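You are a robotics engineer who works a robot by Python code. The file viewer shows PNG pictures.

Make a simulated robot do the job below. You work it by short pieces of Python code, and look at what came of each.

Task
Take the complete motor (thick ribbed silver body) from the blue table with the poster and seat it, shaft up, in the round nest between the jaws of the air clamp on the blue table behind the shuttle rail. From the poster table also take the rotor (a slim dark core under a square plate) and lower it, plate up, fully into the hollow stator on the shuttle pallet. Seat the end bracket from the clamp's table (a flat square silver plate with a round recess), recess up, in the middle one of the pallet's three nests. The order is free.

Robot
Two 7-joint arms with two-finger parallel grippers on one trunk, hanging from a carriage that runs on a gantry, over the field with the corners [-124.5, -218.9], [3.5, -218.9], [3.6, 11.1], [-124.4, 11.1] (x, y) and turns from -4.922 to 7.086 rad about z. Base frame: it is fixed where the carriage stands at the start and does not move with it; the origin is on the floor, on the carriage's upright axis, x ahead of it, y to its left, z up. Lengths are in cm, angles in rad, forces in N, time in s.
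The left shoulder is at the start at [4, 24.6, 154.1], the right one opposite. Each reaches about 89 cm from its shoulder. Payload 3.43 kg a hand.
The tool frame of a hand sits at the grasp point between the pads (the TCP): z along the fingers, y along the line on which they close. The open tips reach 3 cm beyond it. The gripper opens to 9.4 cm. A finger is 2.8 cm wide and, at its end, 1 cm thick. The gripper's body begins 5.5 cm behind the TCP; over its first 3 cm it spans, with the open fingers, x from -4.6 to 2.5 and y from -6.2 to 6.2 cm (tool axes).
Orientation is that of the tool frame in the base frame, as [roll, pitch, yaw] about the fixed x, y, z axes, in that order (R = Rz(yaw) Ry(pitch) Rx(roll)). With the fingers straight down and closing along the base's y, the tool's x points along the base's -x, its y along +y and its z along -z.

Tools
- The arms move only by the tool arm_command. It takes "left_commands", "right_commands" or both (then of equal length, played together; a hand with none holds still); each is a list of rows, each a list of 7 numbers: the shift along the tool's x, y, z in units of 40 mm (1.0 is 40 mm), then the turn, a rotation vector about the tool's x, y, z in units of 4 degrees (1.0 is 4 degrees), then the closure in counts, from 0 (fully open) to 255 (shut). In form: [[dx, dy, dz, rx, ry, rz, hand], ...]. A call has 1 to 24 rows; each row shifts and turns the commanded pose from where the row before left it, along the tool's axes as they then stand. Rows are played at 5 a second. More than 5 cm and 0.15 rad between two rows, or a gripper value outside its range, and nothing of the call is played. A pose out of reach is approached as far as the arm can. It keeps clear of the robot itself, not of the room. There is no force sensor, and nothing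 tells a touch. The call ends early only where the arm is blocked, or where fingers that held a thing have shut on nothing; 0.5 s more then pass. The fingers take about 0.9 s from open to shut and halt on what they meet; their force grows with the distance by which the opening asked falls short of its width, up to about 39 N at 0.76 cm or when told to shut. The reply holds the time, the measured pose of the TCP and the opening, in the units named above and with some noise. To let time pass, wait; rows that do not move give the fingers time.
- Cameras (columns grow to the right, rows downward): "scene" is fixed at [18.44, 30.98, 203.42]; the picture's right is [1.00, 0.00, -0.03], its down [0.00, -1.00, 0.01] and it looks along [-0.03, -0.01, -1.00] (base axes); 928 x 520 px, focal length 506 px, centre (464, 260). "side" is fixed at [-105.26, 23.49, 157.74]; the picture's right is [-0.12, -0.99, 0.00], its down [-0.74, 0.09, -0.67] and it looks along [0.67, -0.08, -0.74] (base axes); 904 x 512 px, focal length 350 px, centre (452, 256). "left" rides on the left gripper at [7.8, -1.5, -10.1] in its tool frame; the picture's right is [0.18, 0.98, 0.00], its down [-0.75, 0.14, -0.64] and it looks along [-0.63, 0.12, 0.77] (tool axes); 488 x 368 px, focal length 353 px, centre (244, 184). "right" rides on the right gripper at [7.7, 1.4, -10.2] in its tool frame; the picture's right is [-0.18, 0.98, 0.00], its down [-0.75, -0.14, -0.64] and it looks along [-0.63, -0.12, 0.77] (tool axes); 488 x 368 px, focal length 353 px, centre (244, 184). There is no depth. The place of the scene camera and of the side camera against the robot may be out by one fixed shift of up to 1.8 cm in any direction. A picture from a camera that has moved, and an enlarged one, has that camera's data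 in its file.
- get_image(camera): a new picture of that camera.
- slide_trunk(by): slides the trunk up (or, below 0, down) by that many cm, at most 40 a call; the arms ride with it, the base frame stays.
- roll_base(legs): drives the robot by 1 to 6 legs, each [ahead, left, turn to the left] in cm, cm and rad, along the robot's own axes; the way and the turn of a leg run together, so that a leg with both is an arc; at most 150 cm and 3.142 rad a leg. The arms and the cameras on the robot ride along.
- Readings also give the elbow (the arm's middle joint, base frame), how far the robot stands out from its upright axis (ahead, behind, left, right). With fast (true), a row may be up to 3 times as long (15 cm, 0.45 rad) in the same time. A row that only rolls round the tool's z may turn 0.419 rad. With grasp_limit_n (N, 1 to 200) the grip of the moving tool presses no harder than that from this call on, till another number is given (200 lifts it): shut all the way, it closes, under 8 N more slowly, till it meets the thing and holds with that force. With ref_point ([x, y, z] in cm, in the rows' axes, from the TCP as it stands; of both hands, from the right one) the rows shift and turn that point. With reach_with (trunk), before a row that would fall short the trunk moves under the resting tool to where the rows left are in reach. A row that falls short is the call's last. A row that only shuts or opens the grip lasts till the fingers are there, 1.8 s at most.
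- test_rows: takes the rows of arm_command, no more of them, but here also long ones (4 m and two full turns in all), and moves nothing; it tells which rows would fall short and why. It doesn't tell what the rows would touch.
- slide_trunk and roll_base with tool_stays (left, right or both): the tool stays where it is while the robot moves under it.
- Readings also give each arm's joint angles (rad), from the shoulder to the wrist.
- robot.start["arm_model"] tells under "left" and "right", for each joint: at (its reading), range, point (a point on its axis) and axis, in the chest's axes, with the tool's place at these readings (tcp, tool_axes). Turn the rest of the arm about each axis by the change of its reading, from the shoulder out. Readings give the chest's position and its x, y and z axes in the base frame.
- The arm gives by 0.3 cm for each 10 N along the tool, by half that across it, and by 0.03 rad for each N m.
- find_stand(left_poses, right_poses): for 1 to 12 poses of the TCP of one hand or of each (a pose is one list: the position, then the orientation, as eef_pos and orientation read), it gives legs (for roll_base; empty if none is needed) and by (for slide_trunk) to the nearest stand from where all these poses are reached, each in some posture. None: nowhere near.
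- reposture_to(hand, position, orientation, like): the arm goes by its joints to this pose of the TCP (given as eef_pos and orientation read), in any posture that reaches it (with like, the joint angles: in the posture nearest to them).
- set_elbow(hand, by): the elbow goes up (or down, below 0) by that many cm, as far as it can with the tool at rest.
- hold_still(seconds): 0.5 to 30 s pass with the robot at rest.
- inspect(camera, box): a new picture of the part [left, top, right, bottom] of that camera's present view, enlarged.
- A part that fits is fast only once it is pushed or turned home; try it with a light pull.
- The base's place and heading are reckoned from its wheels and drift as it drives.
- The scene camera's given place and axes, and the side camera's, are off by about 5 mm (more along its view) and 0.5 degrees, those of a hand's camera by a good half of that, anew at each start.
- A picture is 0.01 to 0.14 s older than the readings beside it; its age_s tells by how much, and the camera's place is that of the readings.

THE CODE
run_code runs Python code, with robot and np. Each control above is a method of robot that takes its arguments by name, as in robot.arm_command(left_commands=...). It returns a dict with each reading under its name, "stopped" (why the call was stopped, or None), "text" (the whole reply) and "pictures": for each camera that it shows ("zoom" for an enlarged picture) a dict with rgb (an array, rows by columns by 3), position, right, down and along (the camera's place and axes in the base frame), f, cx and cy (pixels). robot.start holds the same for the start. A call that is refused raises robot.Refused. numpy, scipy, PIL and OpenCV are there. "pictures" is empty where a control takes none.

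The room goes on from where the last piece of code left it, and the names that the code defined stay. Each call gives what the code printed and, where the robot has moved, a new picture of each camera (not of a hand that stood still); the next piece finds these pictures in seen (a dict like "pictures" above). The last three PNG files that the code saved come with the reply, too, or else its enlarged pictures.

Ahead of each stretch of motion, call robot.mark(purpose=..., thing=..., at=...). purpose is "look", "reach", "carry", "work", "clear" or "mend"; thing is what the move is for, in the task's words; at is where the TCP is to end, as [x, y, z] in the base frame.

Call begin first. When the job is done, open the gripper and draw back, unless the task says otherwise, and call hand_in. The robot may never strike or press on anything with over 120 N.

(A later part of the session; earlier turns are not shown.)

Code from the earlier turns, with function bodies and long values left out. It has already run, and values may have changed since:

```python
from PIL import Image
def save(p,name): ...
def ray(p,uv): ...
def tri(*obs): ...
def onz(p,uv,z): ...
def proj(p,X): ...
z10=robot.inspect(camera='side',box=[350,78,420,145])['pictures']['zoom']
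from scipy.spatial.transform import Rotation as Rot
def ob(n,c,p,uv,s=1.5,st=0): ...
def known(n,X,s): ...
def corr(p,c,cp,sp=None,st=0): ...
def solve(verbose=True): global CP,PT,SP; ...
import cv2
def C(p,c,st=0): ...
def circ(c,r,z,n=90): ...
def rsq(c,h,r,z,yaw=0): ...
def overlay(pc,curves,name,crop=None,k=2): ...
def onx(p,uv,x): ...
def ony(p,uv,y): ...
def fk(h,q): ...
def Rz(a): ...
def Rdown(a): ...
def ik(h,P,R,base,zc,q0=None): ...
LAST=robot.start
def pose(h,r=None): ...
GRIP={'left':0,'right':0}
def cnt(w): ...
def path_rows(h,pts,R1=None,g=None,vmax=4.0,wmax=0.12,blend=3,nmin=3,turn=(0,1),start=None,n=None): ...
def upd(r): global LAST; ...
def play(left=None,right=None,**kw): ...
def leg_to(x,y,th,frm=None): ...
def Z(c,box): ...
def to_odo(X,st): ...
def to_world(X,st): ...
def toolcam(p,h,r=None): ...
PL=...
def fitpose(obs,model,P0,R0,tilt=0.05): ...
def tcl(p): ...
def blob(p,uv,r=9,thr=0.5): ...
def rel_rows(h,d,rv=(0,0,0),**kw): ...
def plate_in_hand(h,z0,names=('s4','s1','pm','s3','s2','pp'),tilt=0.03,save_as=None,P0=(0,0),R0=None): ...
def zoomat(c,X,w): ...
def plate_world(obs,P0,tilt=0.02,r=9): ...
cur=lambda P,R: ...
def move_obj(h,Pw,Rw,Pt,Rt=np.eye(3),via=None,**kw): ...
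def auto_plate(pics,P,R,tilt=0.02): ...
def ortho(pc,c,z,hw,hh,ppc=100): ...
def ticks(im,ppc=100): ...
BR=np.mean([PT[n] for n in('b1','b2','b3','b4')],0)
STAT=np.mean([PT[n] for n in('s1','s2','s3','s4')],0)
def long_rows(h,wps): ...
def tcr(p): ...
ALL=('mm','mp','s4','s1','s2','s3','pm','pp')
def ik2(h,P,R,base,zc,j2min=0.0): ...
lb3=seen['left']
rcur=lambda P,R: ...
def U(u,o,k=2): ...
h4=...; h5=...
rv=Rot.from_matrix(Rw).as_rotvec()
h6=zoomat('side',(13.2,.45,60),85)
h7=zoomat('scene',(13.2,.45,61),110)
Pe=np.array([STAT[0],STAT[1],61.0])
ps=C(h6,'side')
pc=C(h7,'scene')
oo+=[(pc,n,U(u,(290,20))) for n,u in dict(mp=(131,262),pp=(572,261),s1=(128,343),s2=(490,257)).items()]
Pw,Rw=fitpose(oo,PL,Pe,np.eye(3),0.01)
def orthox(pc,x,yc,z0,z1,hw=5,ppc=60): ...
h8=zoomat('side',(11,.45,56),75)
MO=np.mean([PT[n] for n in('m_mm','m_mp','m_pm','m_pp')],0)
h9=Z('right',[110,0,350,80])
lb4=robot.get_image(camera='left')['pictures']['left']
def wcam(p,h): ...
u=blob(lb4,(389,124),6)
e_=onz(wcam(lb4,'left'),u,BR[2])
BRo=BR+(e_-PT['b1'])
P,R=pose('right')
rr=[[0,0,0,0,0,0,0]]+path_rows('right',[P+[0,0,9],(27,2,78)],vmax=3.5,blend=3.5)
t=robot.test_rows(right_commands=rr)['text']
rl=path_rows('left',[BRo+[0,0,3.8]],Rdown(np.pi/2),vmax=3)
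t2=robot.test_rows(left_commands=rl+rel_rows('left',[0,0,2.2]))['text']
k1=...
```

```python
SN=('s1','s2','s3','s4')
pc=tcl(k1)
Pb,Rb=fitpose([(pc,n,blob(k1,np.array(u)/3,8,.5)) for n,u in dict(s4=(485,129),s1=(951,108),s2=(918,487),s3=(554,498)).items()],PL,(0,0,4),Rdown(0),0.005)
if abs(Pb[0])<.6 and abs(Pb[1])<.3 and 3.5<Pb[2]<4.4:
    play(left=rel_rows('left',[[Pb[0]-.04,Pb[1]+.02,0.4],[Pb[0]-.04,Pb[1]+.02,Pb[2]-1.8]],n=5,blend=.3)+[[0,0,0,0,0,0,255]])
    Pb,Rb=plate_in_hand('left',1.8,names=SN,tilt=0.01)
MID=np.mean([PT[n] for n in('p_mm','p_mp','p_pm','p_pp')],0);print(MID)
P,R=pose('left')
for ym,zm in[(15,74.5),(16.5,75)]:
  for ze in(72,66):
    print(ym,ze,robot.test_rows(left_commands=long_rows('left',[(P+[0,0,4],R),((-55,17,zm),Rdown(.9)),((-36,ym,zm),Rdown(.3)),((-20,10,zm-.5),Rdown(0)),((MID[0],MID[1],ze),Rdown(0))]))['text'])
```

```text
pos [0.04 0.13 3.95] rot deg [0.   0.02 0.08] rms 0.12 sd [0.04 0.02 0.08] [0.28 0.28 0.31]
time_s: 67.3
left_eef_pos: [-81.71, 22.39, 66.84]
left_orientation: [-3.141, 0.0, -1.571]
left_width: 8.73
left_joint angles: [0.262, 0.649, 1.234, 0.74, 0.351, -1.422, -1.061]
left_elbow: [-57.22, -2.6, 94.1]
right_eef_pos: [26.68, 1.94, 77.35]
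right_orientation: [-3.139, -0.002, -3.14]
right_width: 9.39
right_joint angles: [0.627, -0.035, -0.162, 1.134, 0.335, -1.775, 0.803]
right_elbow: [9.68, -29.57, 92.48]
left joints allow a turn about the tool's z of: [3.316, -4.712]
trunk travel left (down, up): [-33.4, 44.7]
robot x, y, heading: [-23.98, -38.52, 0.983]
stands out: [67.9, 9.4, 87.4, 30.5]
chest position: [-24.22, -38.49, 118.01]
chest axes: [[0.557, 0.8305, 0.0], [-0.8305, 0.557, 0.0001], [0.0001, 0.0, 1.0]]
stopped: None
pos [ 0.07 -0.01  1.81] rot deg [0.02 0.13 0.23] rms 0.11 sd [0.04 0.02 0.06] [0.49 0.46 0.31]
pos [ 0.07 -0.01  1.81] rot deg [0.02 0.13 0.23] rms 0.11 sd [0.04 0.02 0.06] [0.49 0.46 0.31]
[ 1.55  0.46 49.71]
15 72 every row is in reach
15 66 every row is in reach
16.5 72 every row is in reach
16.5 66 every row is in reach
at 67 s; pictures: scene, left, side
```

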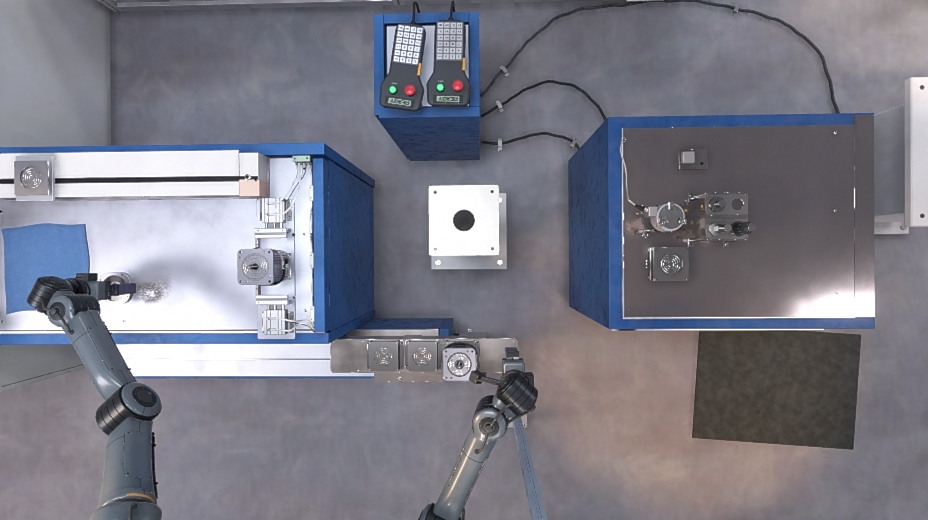

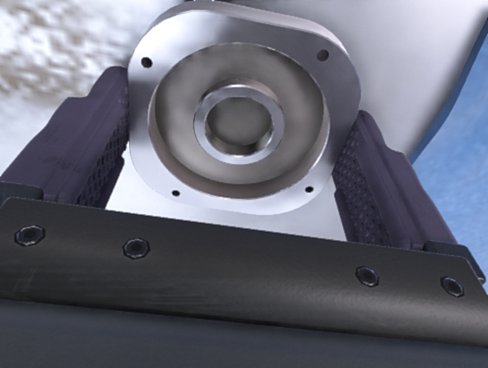

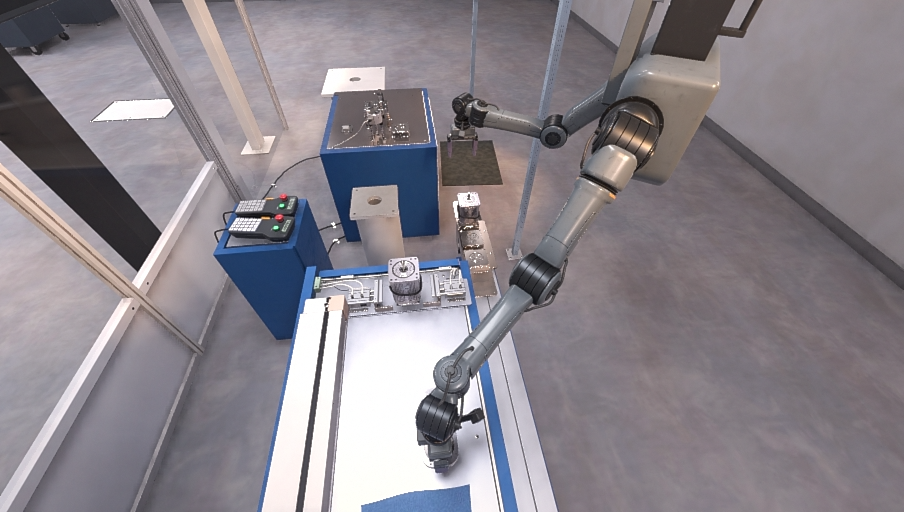

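```python
def flow_rows(h,pts,yaws,n=24,ramp=0.17,blend=8):
    P0,R0=pose(h);W=[P0]+[np.array(p,float) for p in pts];Q=[W[0]]
    for i in range(1,len(W)-1):
        a,b,c=W[i-1],W[i],W[i+1];la,lc=np.linalg.norm(a-b),np.linalg.norm(c-b)
        p=b+(a-b)/la*min(blend,la/2);q=b+(c-b)/lc*min(blend,lc/2)
        Q+=[(1-t)**2*p+2*t*(1-t)*b+t*t*q for t in np.linspace(0,1,15)]
    Q=np.array(Q+[W[-1]]);s=np.r_[0,np.cumsum(np.linalg.norm(np.diff(Q,axis=0),axis=1)+1e-9)]
    t=(np.arange(n)+.5)/n;v=np.minimum(1,np.minimum(t,1-t)/ramp);u=np.cumsum(v)/v.sum()
    rows=[];P,R=P0,R0
    for ui in u:
        Pn=np.array([np.interp(ui*s[-1],s,Q[:,k]) for k in range(3)]);Rn=Rdown(np.interp(ui,*yaws))
        rows.append([*map(float,R.T@(Pn-P)/4),*map(float,np.degrees(Rot.from_matrix(R.T@Rn).as_rotvec())/4),float(GRIP[h])]);P,R=Pn,Rn
        if -48<Pn[0]<-24: print(Pn)
    return rows
rl=flow_rows('left',[P+[0,0,5],(-47,14.3,75),(-27,13,75),(MID[0]+.2,MID[1]+.05,66)],([0,.04,.7,1],[np.pi/2,np.pi/2,0,0]))
t=robot.test_rows(left_commands=rl)['text'];mx=np.linalg.norm(np.array(rl)[:,:3],axis=1).max()*4;print(mx,t)
if t.startswith('every row') and mx<5:
    robot.mark(purpose='carry',thing='end bracket',at=[1.7,0.5,52.6])
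    play(left=rl)
    Pb,Rb=plate_in_hand('left',1.8,names=SN,tilt=0.01)
    P,R=pose('left')
    if not LAST['stopped'] and np.linalg.norm(P-[1.75,.5,66])<.6:
        upd(robot.slide_trunk(by=-11))
        k3=zoomat('side',MID+[0,0,3],95);k4=zoomat('scene',MID+[0,0,3],100)
```

```text
[-45.08  14.37  74.9 ]
[-40.5   13.89  74.99]
[-35.91  13.58  75.  ]
[-31.33  13.14  74.88]
[-26.83  12.26  74.38]
4.6066148728530685 every row is in reach
time_s: 72.5
left_eef_pos: [1.6, 0.49, 65.82]
left_orientation: [3.136, -0.002, -3.141]
left_width: 8.73
left_joint angles: [0.265, -0.148, -0.538, 1.302, 0.161, -1.607, -0.585]
left_elbow: [-30.5, -15.81, 86.64]
right_eef_pos: [26.7, 1.89, 77.33]
right_orientation: [-3.139, -0.001, -3.14]
right_width: 9.39
right_joint angles: [0.627, -0.033, -0.162, 1.138, 0.335, -1.777, 0.803]
right_elbow: [9.4, -29.31, 92.51]
left joints allow a turn about the tool's z of: [5.061, -0.175]
trunk travel left (down, up): [-33.4, 44.7]
robot x, y, heading: [-23.98, -38.52, 0.983]
stands out: [67.8, 9.4, 31.1, 30.5]
chest position: [-24.18, -38.38, 118.14]
chest axes: [[0.557, 0.8305, -0.0001], [-0.8305, 0.557, 0.0], [0.0001, 0.0001, 1.0]]
stopped: None
pos [ 0.06 -0.02  1.82] rot deg [-0.09  0.04  0.14] rms 0.11 sd [0.04 0.02 0.06] [0.49 0.46 0.31]
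pos [ 0.06 -0.03  1.82] rot deg [-0.09  0.05  0.13] rms 0.11 sd [0.04 0.02 0.06] [0.49 0.46 0.31]
time_s: 74.4
left_eef_pos: [1.76, 0.53, 54.95]
left_orientation: [3.136, 0.0, 3.141]
left_width: 8.73
left_joint angles: [0.267, -0.15, -0.546, 1.3, 0.216, -1.606, -0.634]
left_elbow: [-30.54, -15.6, 75.56]
right_eef_pos: [26.94, 1.84, 66.31]
right_orientation: [-3.14, -0.001, -3.14]
right_width: 9.39
right_joint angles: [0.627, -0.033, -0.164, 1.138, 0.34, -1.775, 0.799]
right_elbow: [9.58, -29.29, 81.6]
trunk travel left (down, up): [-22.4, 55.7]
robot x, y, heading: [-23.98, -38.52, 0.983]
stands out: [67.9, 9.4, 31.1, 30.5]
chest position: [-24.31, -38.37, 107.06]
chest axes: [[0.557, 0.8305, 0.0002], [-0.8305, 0.557, 0.0], [-0.0001, -0.0002, 1.0]]
stopped: None
at 74 s; pictures: scene, right, left, side, 159_zoom.png, 160_zoom.png
```

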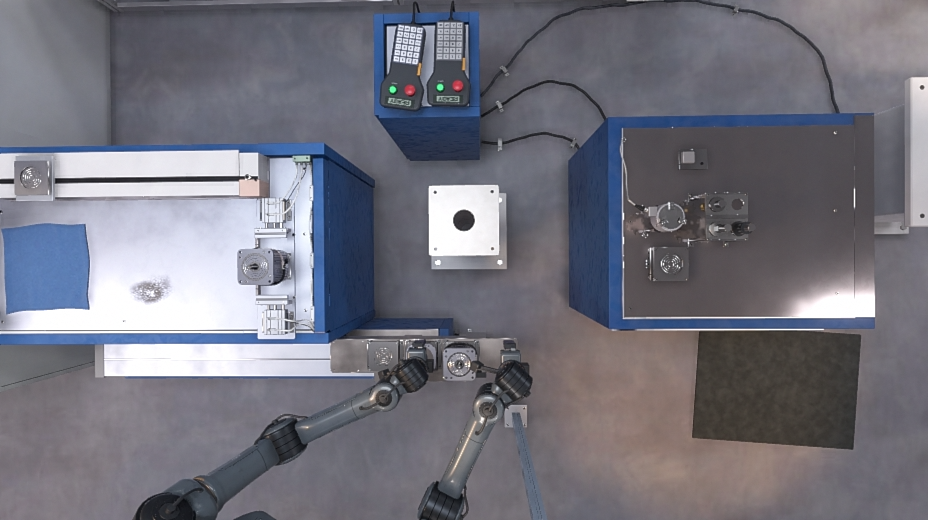

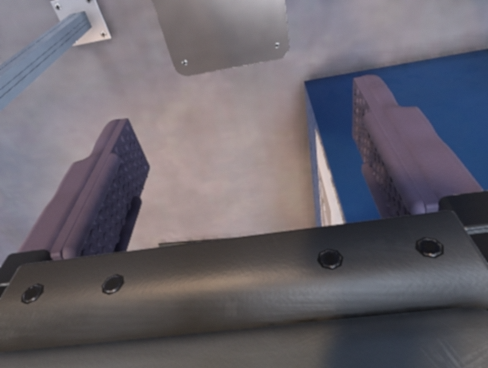

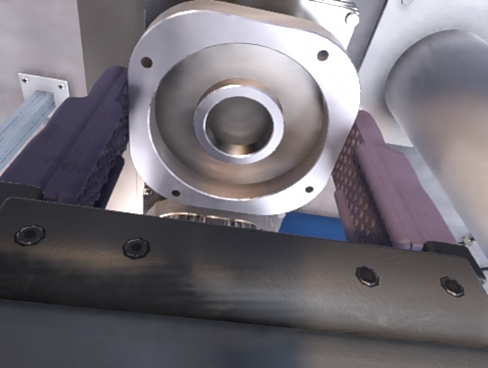

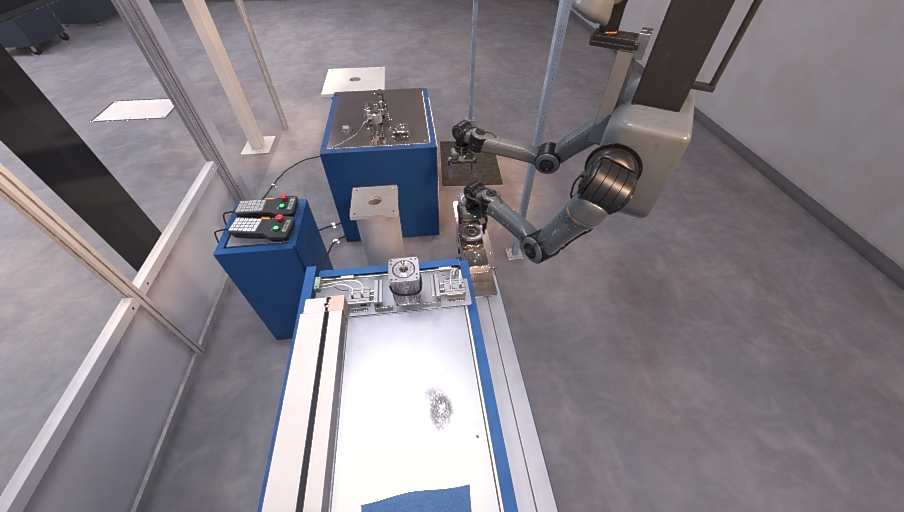

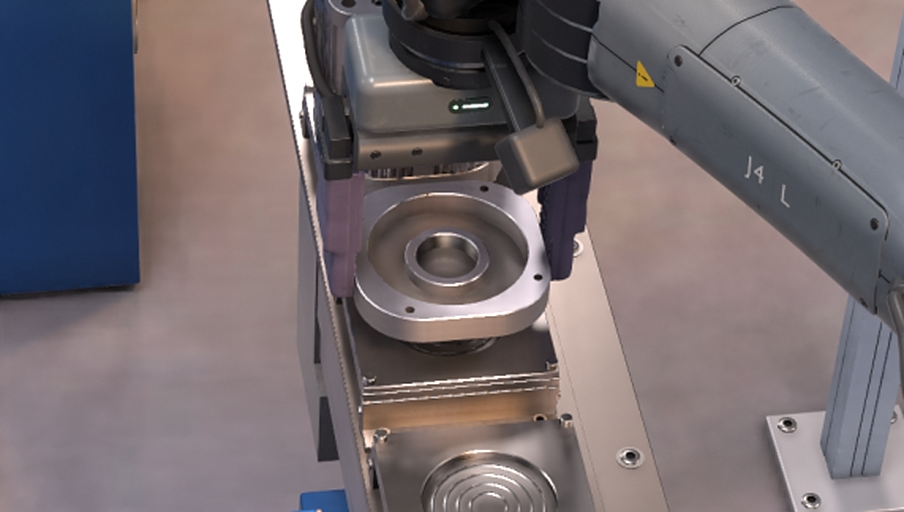

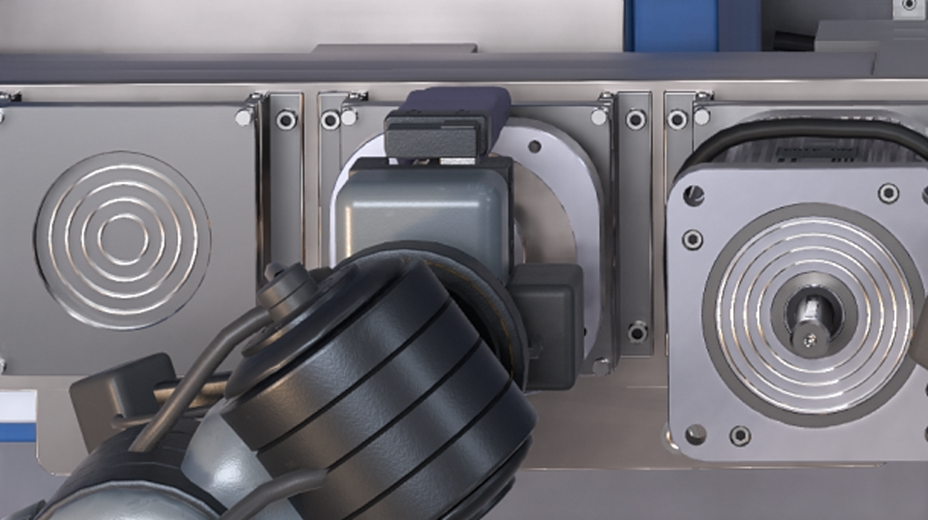

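```python
ps=C(k3,'side');pc=C(k4,'scene')
oo=[(ps,n,blob(k3,u,7,.5)) for n,u in dict(s1=(409,309),s4=(538,277),s3=(484,188)).items()]+[(pc,'s2',blob(k4,(534,146),9,.5))]
Pw,Rw=fitpose(oo,PL,MID+[0,0,3.4],np.eye(3),0.004)
print([(n,np.round(proj(p,Rw@np.array(PL[n])+Pw)-u,1).tolist()) for p,n,u in oo])
rl=move_obj('left',Pw,Rw,(MID[0],MID[1],50.72),via=[(0,0,1.6)],n=6,blend=.4)
t=robot.test_rows(left_commands=rl)['text'];print(t)
if t.startswith('every row') and np.linalg.norm((Pw-MID)[:2])<.7:
    play(left=rl)
    Pb,Rb=plate_in_hand('left',1.8,names=SN,tilt=0.01)
    k5=zoomat('side',MID+[0,0,3],95);k6=zoomat('scene',MID+[0,0,3],100)
    Pw,Rw=auto_plate([(k5,'side',['s1','s4','s3']),(k6,'scene',['s2'])],np.array([MID[0],MID[1],pose('left')[0][2]-1.75]),np.eye(3),0.004)
```

```text
pos [ 1.63  0.53 53.33] rot deg [0.04 0.07 0.18] rms 0.34 sd [0.04 0.02 0.05] [0.22 0.22 0.36]
[('s1', [-0.1, 0.7]), ('s4', [-0.3, -0.1]), ('s3', [0.1, -0.5]), ('s2', [0.0, 0.2])]
every row is in reach
time_s: 75.9
left_eef_pos: [1.76, 0.5, 52.61]
left_orientation: [-3.139, 0.0, 3.141]
left_width: 8.73
left_joint angles: [0.265, -0.168, -0.52, 1.227, 0.202, -1.541, -0.639]
left_elbow: [-30.19, -16.09, 75.8]
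right_eef_pos: [26.68, 1.96, 66.42]
right_orientation: [-3.139, -0.002, -3.14]
right_width: 9.39
right_joint angles: [0.625, -0.035, -0.164, 1.136, 0.34, -1.775, 0.798]
right_elbow: [9.46, -29.39, 81.79]
left joints allow a turn about the tool's z of: [5.061, 0.0]
trunk travel left (down, up): [-22.4, 55.7]
robot x, y, heading: [-23.98, -38.52, 0.983]
stands out: [67.8, 9.4, 31.3, 30.5]
chest position: [-24.22, -38.4, 107.1]
chest axes: [[0.5569, 0.8306, 0.0], [-0.8306, 0.5569, 0.0004], [0.0003, -0.0002, 1.0]]
stopped: None
pos [ 0.06 -0.03  1.83] rot deg [-0.06  0.02  0.16] rms 0.11 sd [0.04 0.02 0.07] [0.49 0.46 0.31]
pos [ 0.06 -0.03  1.83] rot deg [-0.06  0.02  0.14] rms 0.09 sd [0.04 0.02 0.07] [0.49 0.46 0.31]
pos [ 1.6   0.42 51.04] rot deg [0.01 0.04 0.2 ] rms 0.7 sd [0.04 0.02 0.05] [0.22 0.22 0.36]
pos [ 1.61  0.41 51.04] rot deg [-0.    0.06  0.36] rms 0.97 sd [0.04 0.02 0.05] [0.22 0.22 0.36]
[('s1', [1.2, 0.5]), ('s4', [-2.3, 0.1]), ('s3', [-0.0, -0.4]), ('s2', [-0.1, 0.8])]
at 76 s; pictures: scene, left, side, 165_zoom.png, 166_zoom.png
```

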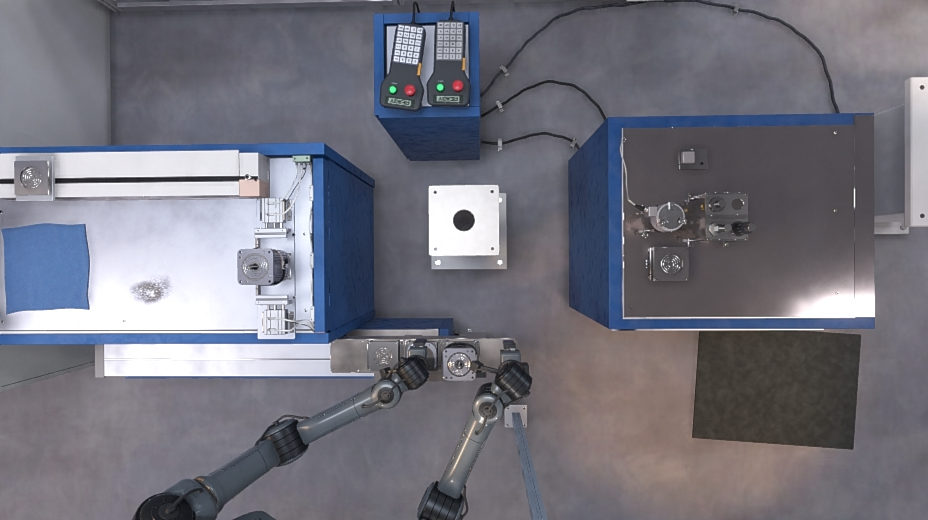

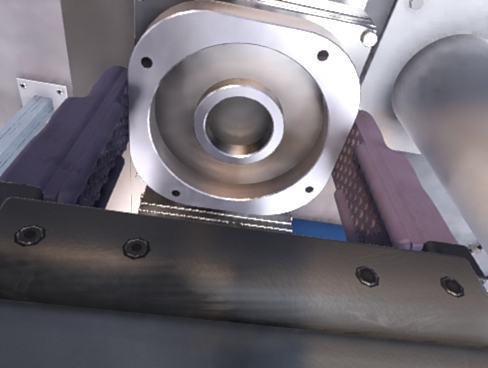

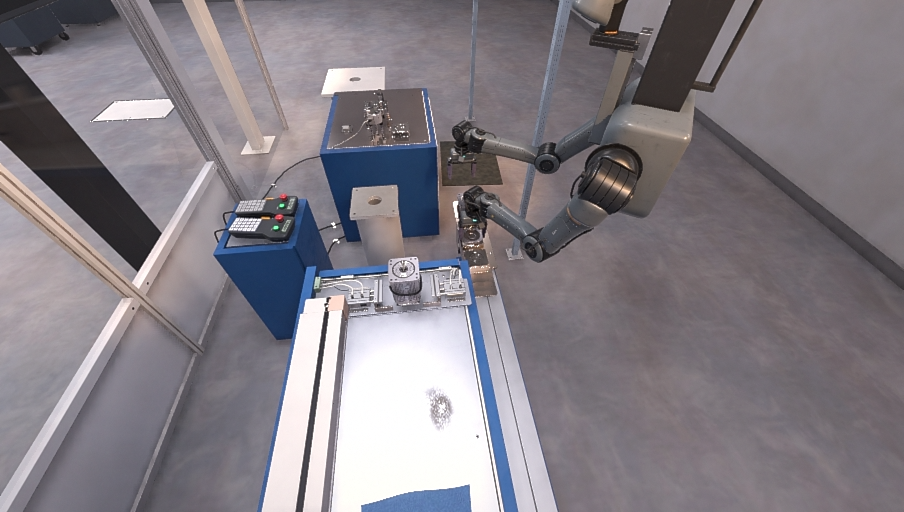

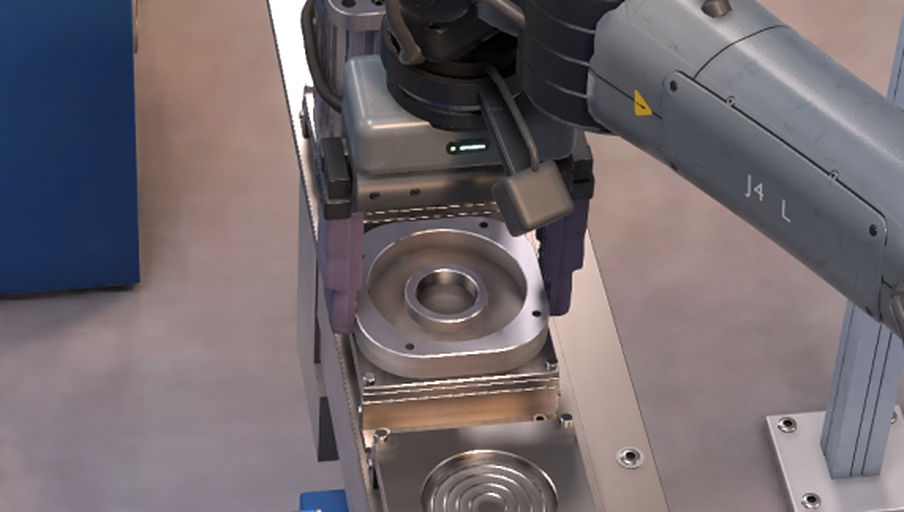

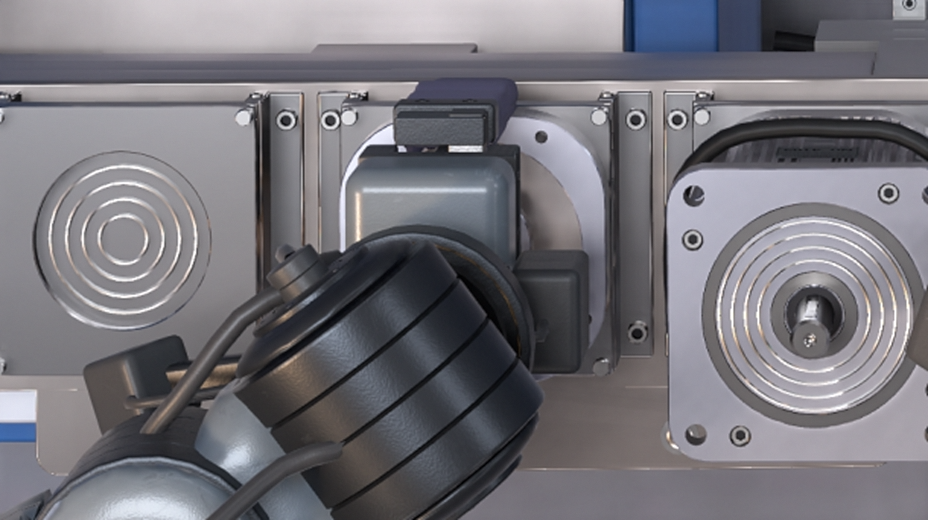

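```python
robot.mark(purpose='clear',thing='end bracket',at=[1.7,0.5,77.5])
play(left=[[0,0,0,0,0,0,0]])
if LAST['left_width']>9.25:
    upd(robot.slide_trunk(by=25))
    f1=zoomat('side',(7,.45,55),130);f2=zoomat('scene',(7,.45,55),120)
    f3=zoomat('side',(-36.5,28.3,72),130);f4=zoomat('scene',(-36.5,28.3,72),120)
    print('bracket');auto_plate([(f1,'side',['s1','s4','s3']),(f2,'scene',['s2'])],np.array([1.6,.43,51.04]),np.eye(3),0.01)
    print('rotor');auto_plate([(f1,'side',['mp','mm','pm','pp']),(f2,'scene',['s1','s2','s4'])],np.array([13.21,.46,61.3]),np.eye(3),0.02)
    print('motor');auto_plate([(f3,'side',['mp','mm','pm','pp']),(f4,'scene',['s1','s2','s3','s4'])],np.array([-36.61,28.34,77.49]),np.eye(3),0.02)
    save(f1,'o1.png');save(f2,'o2.png');save(f3,'o3.png')
```

```text
time_s: 76.7
left_eef_pos: [1.7, 0.44, 52.31]
left_orientation: [-3.139, 0.0, 3.139]
left_width: 9.42
left_joint angles: [0.265, -0.168, -0.518, 1.218, 0.201, -1.532, -0.641]
left_elbow: [-30.19, -16.09, 75.8]
right_eef_pos: [26.73, 1.92, 66.43]
right_orientation: [-3.139, -0.002, -3.14]
right_width: 9.39
right_joint angles: [0.625, -0.035, -0.164, 1.138, 0.34, -1.775, 0.799]
right_elbow: [9.41, -29.27, 81.43]
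left joints allow a turn about the tool's z of: [5.061, 0.0]
trunk travel left (down, up): [-22.4, 55.7]
robot x, y, heading: [-23.97, -38.53, 0.981]
stands out: [67.8, 9.4, 31.2, 30.5]
chest position: [-24.18, -38.43, 107.07]
chest axes: [[0.557, 0.8305, -0.0001], [-0.8305, 0.557, 0.0], [0.0, 0.0001, 1.0]]
stopped: None
time_s: 80.3
left_eef_pos: [1.56, 0.34, 77.34]
left_orientation: [-3.139, -0.002, 3.141]
left_width: 9.42
left_joint angles: [0.265, -0.157, -0.508, 1.225, 0.094, -1.536, -0.546]
left_elbow: [-30.34, -15.86, 100.84]
right_eef_pos: [26.76, 1.94, 91.26]
right_orientation: [-3.139, -0.002, -3.14]
right_width: 9.39
right_joint angles: [0.625, -0.033, -0.164, 1.138, 0.342, -1.775, 0.796]
right_elbow: [9.35, -29.64, 106.57]
trunk travel left (down, up): [-47.4, 30.7]
robot x, y, heading: [-23.98, -38.53, 0.983]
stands out: [67.8, 9.4, 31.2, 30.5]
chest position: [-24.21, -38.46, 132.07]
chest axes: [[0.557, 0.8305, -0.0001], [-0.8305, 0.557, 0.0], [0.0001, 0.0001, 1.0]]
stopped: None
bracket
pos [ 1.59  0.47 51.09] rot deg [ 0.03  0.05 -0.19] rms 0.09 sd [0.05 0.03 0.07] [0.52 0.48 0.49]
pos [ 1.59  0.48 51.09] rot deg [ 0.03  0.06 -0.18] rms 0.09 sd [0.05 0.03 0.07] [0.52 0.48 0.49]
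[('s1', [-0.1, 0.1]), ('s4', [0.1, 0.0]), ('s3', [-0.1, -0.1]), ('s2', [0.0, 0.0])]
rotor
pos [13.23  0.51 61.28] rot deg [-0.01 -0.09  0.01] rms 0.37 sd [0.02 0.02 0.04] [0.54 0.54 0.25]
pos [13.22  0.52 61.29] rot deg [-0.01 -0.09 -0.01] rms 0.38 sd [0.02 0.02 0.04] [0.54 0.54 0.25]
[('mp', [-0.7, 0.1]), ('mm', [-0.5, 0.3]), ('pm', [-0.5, 0.1]), ('pp', [-0.3, 0.0]), ('s1', [-0.2, 0.2]), ('s2', [0.3, 0.1]), ('s4', [-0.1, 0.8])]
motor
pos [-36.59  28.34  77.52] rot deg [-0.01 -0.21 -0.07] rms 0.22 sd [0.01 0.01 0.02] [0.38 0.38 0.17]
pos [-36.59  28.34  77.52] rot deg [-0.01 -0.21 -0.07] rms 0.22 sd [0.01 0.01 0.02] [0.38 0.38 0.17]
[('mp', [0.4, 0.1]), ('mm', [-0.1, 0.1]), ('pm', [-0.1, -0.0]), ('pp', [0.2, -0.2]), ('s1', [-0.2, -0.2]), ('s2', [0.2, -0.5]), ('s3', [0.2, 0.2]), ('s4', [-0.1, 0.2])]
at 80 s; pictures: scene, right, left, side, o1.png, o2.png, o3.png
```

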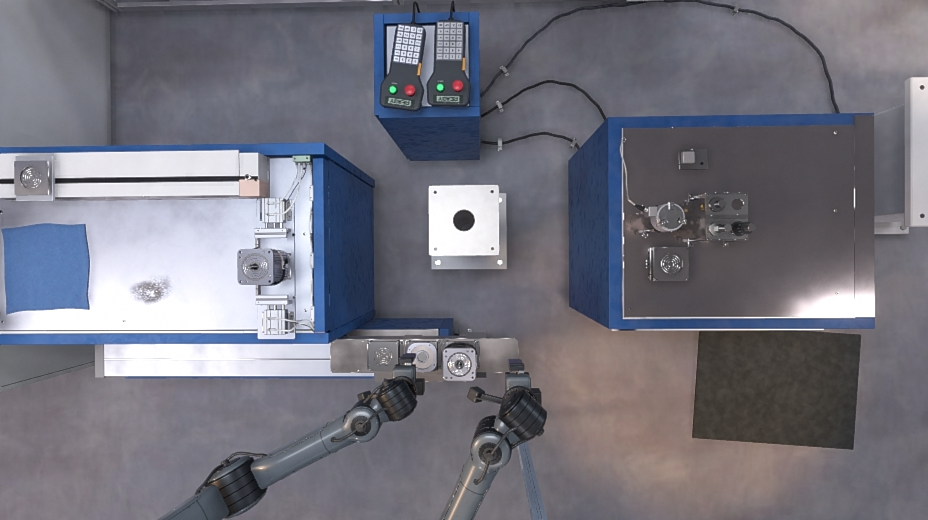

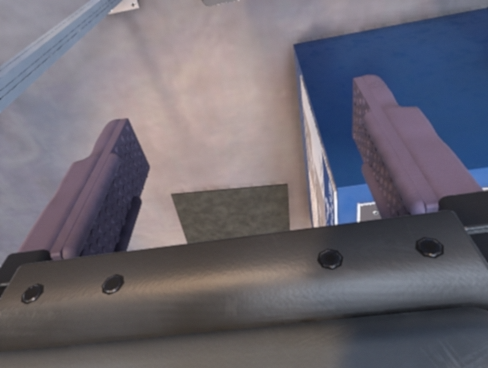

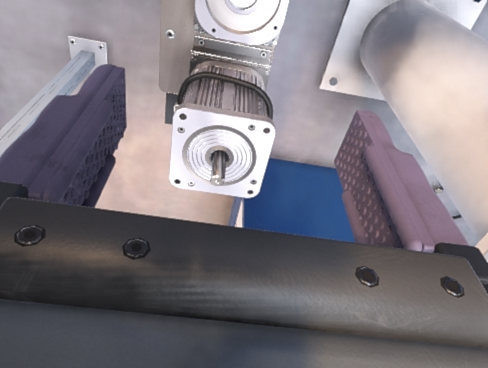

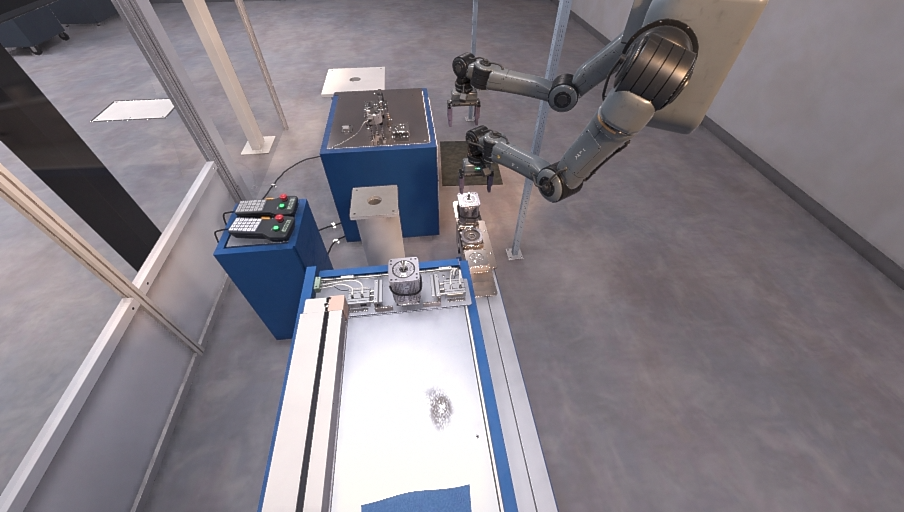

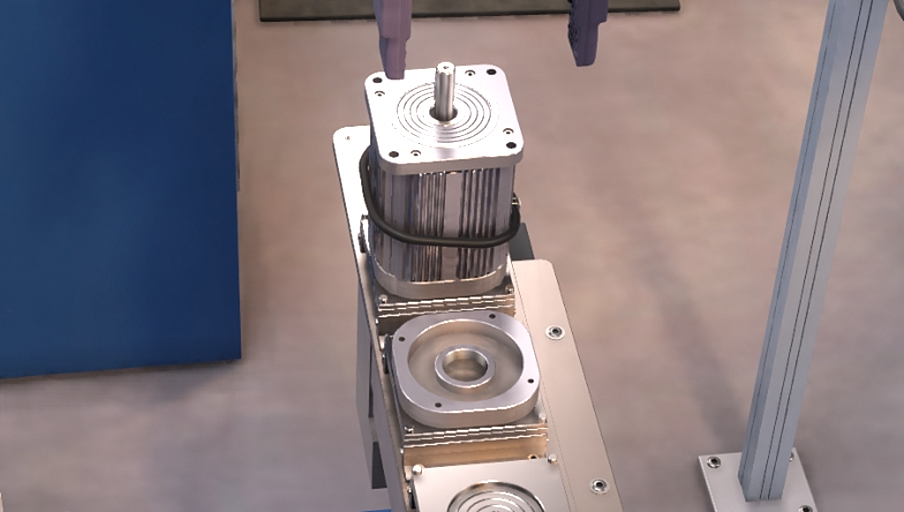

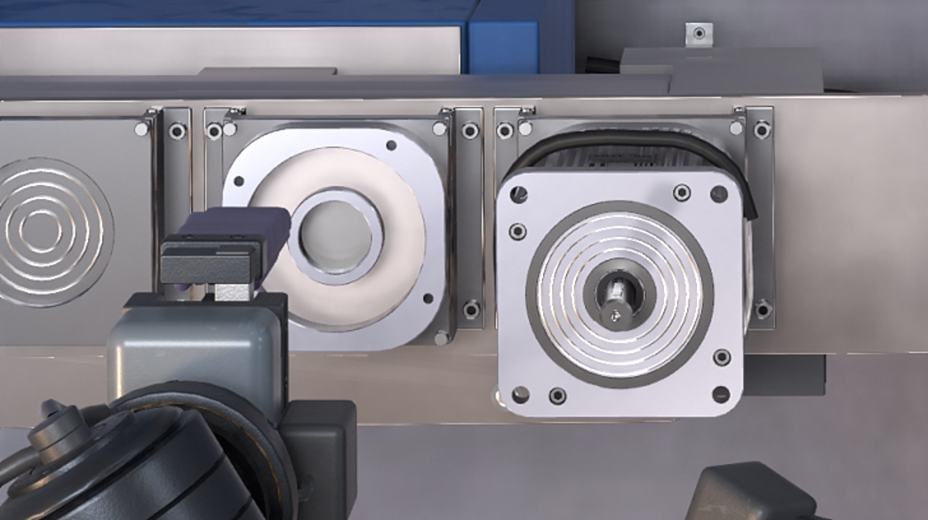

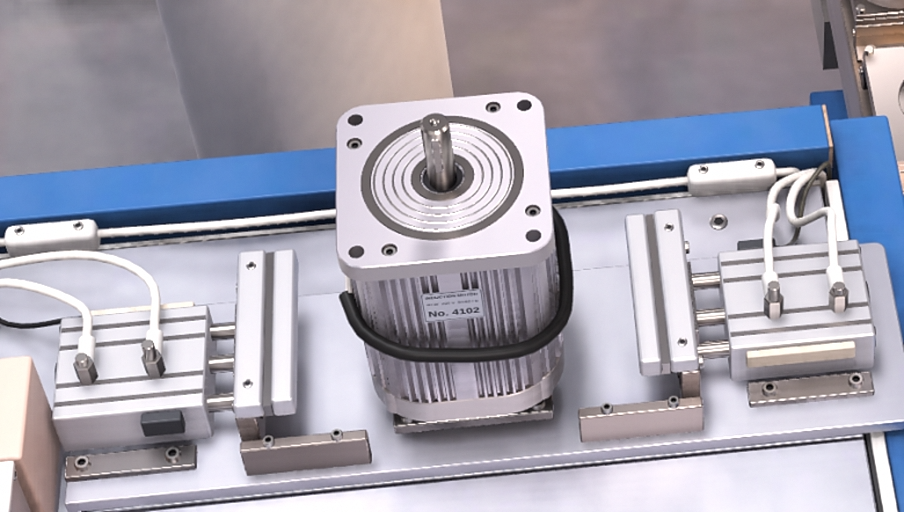

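Request:
hand_in()

```text
Handed in.
```

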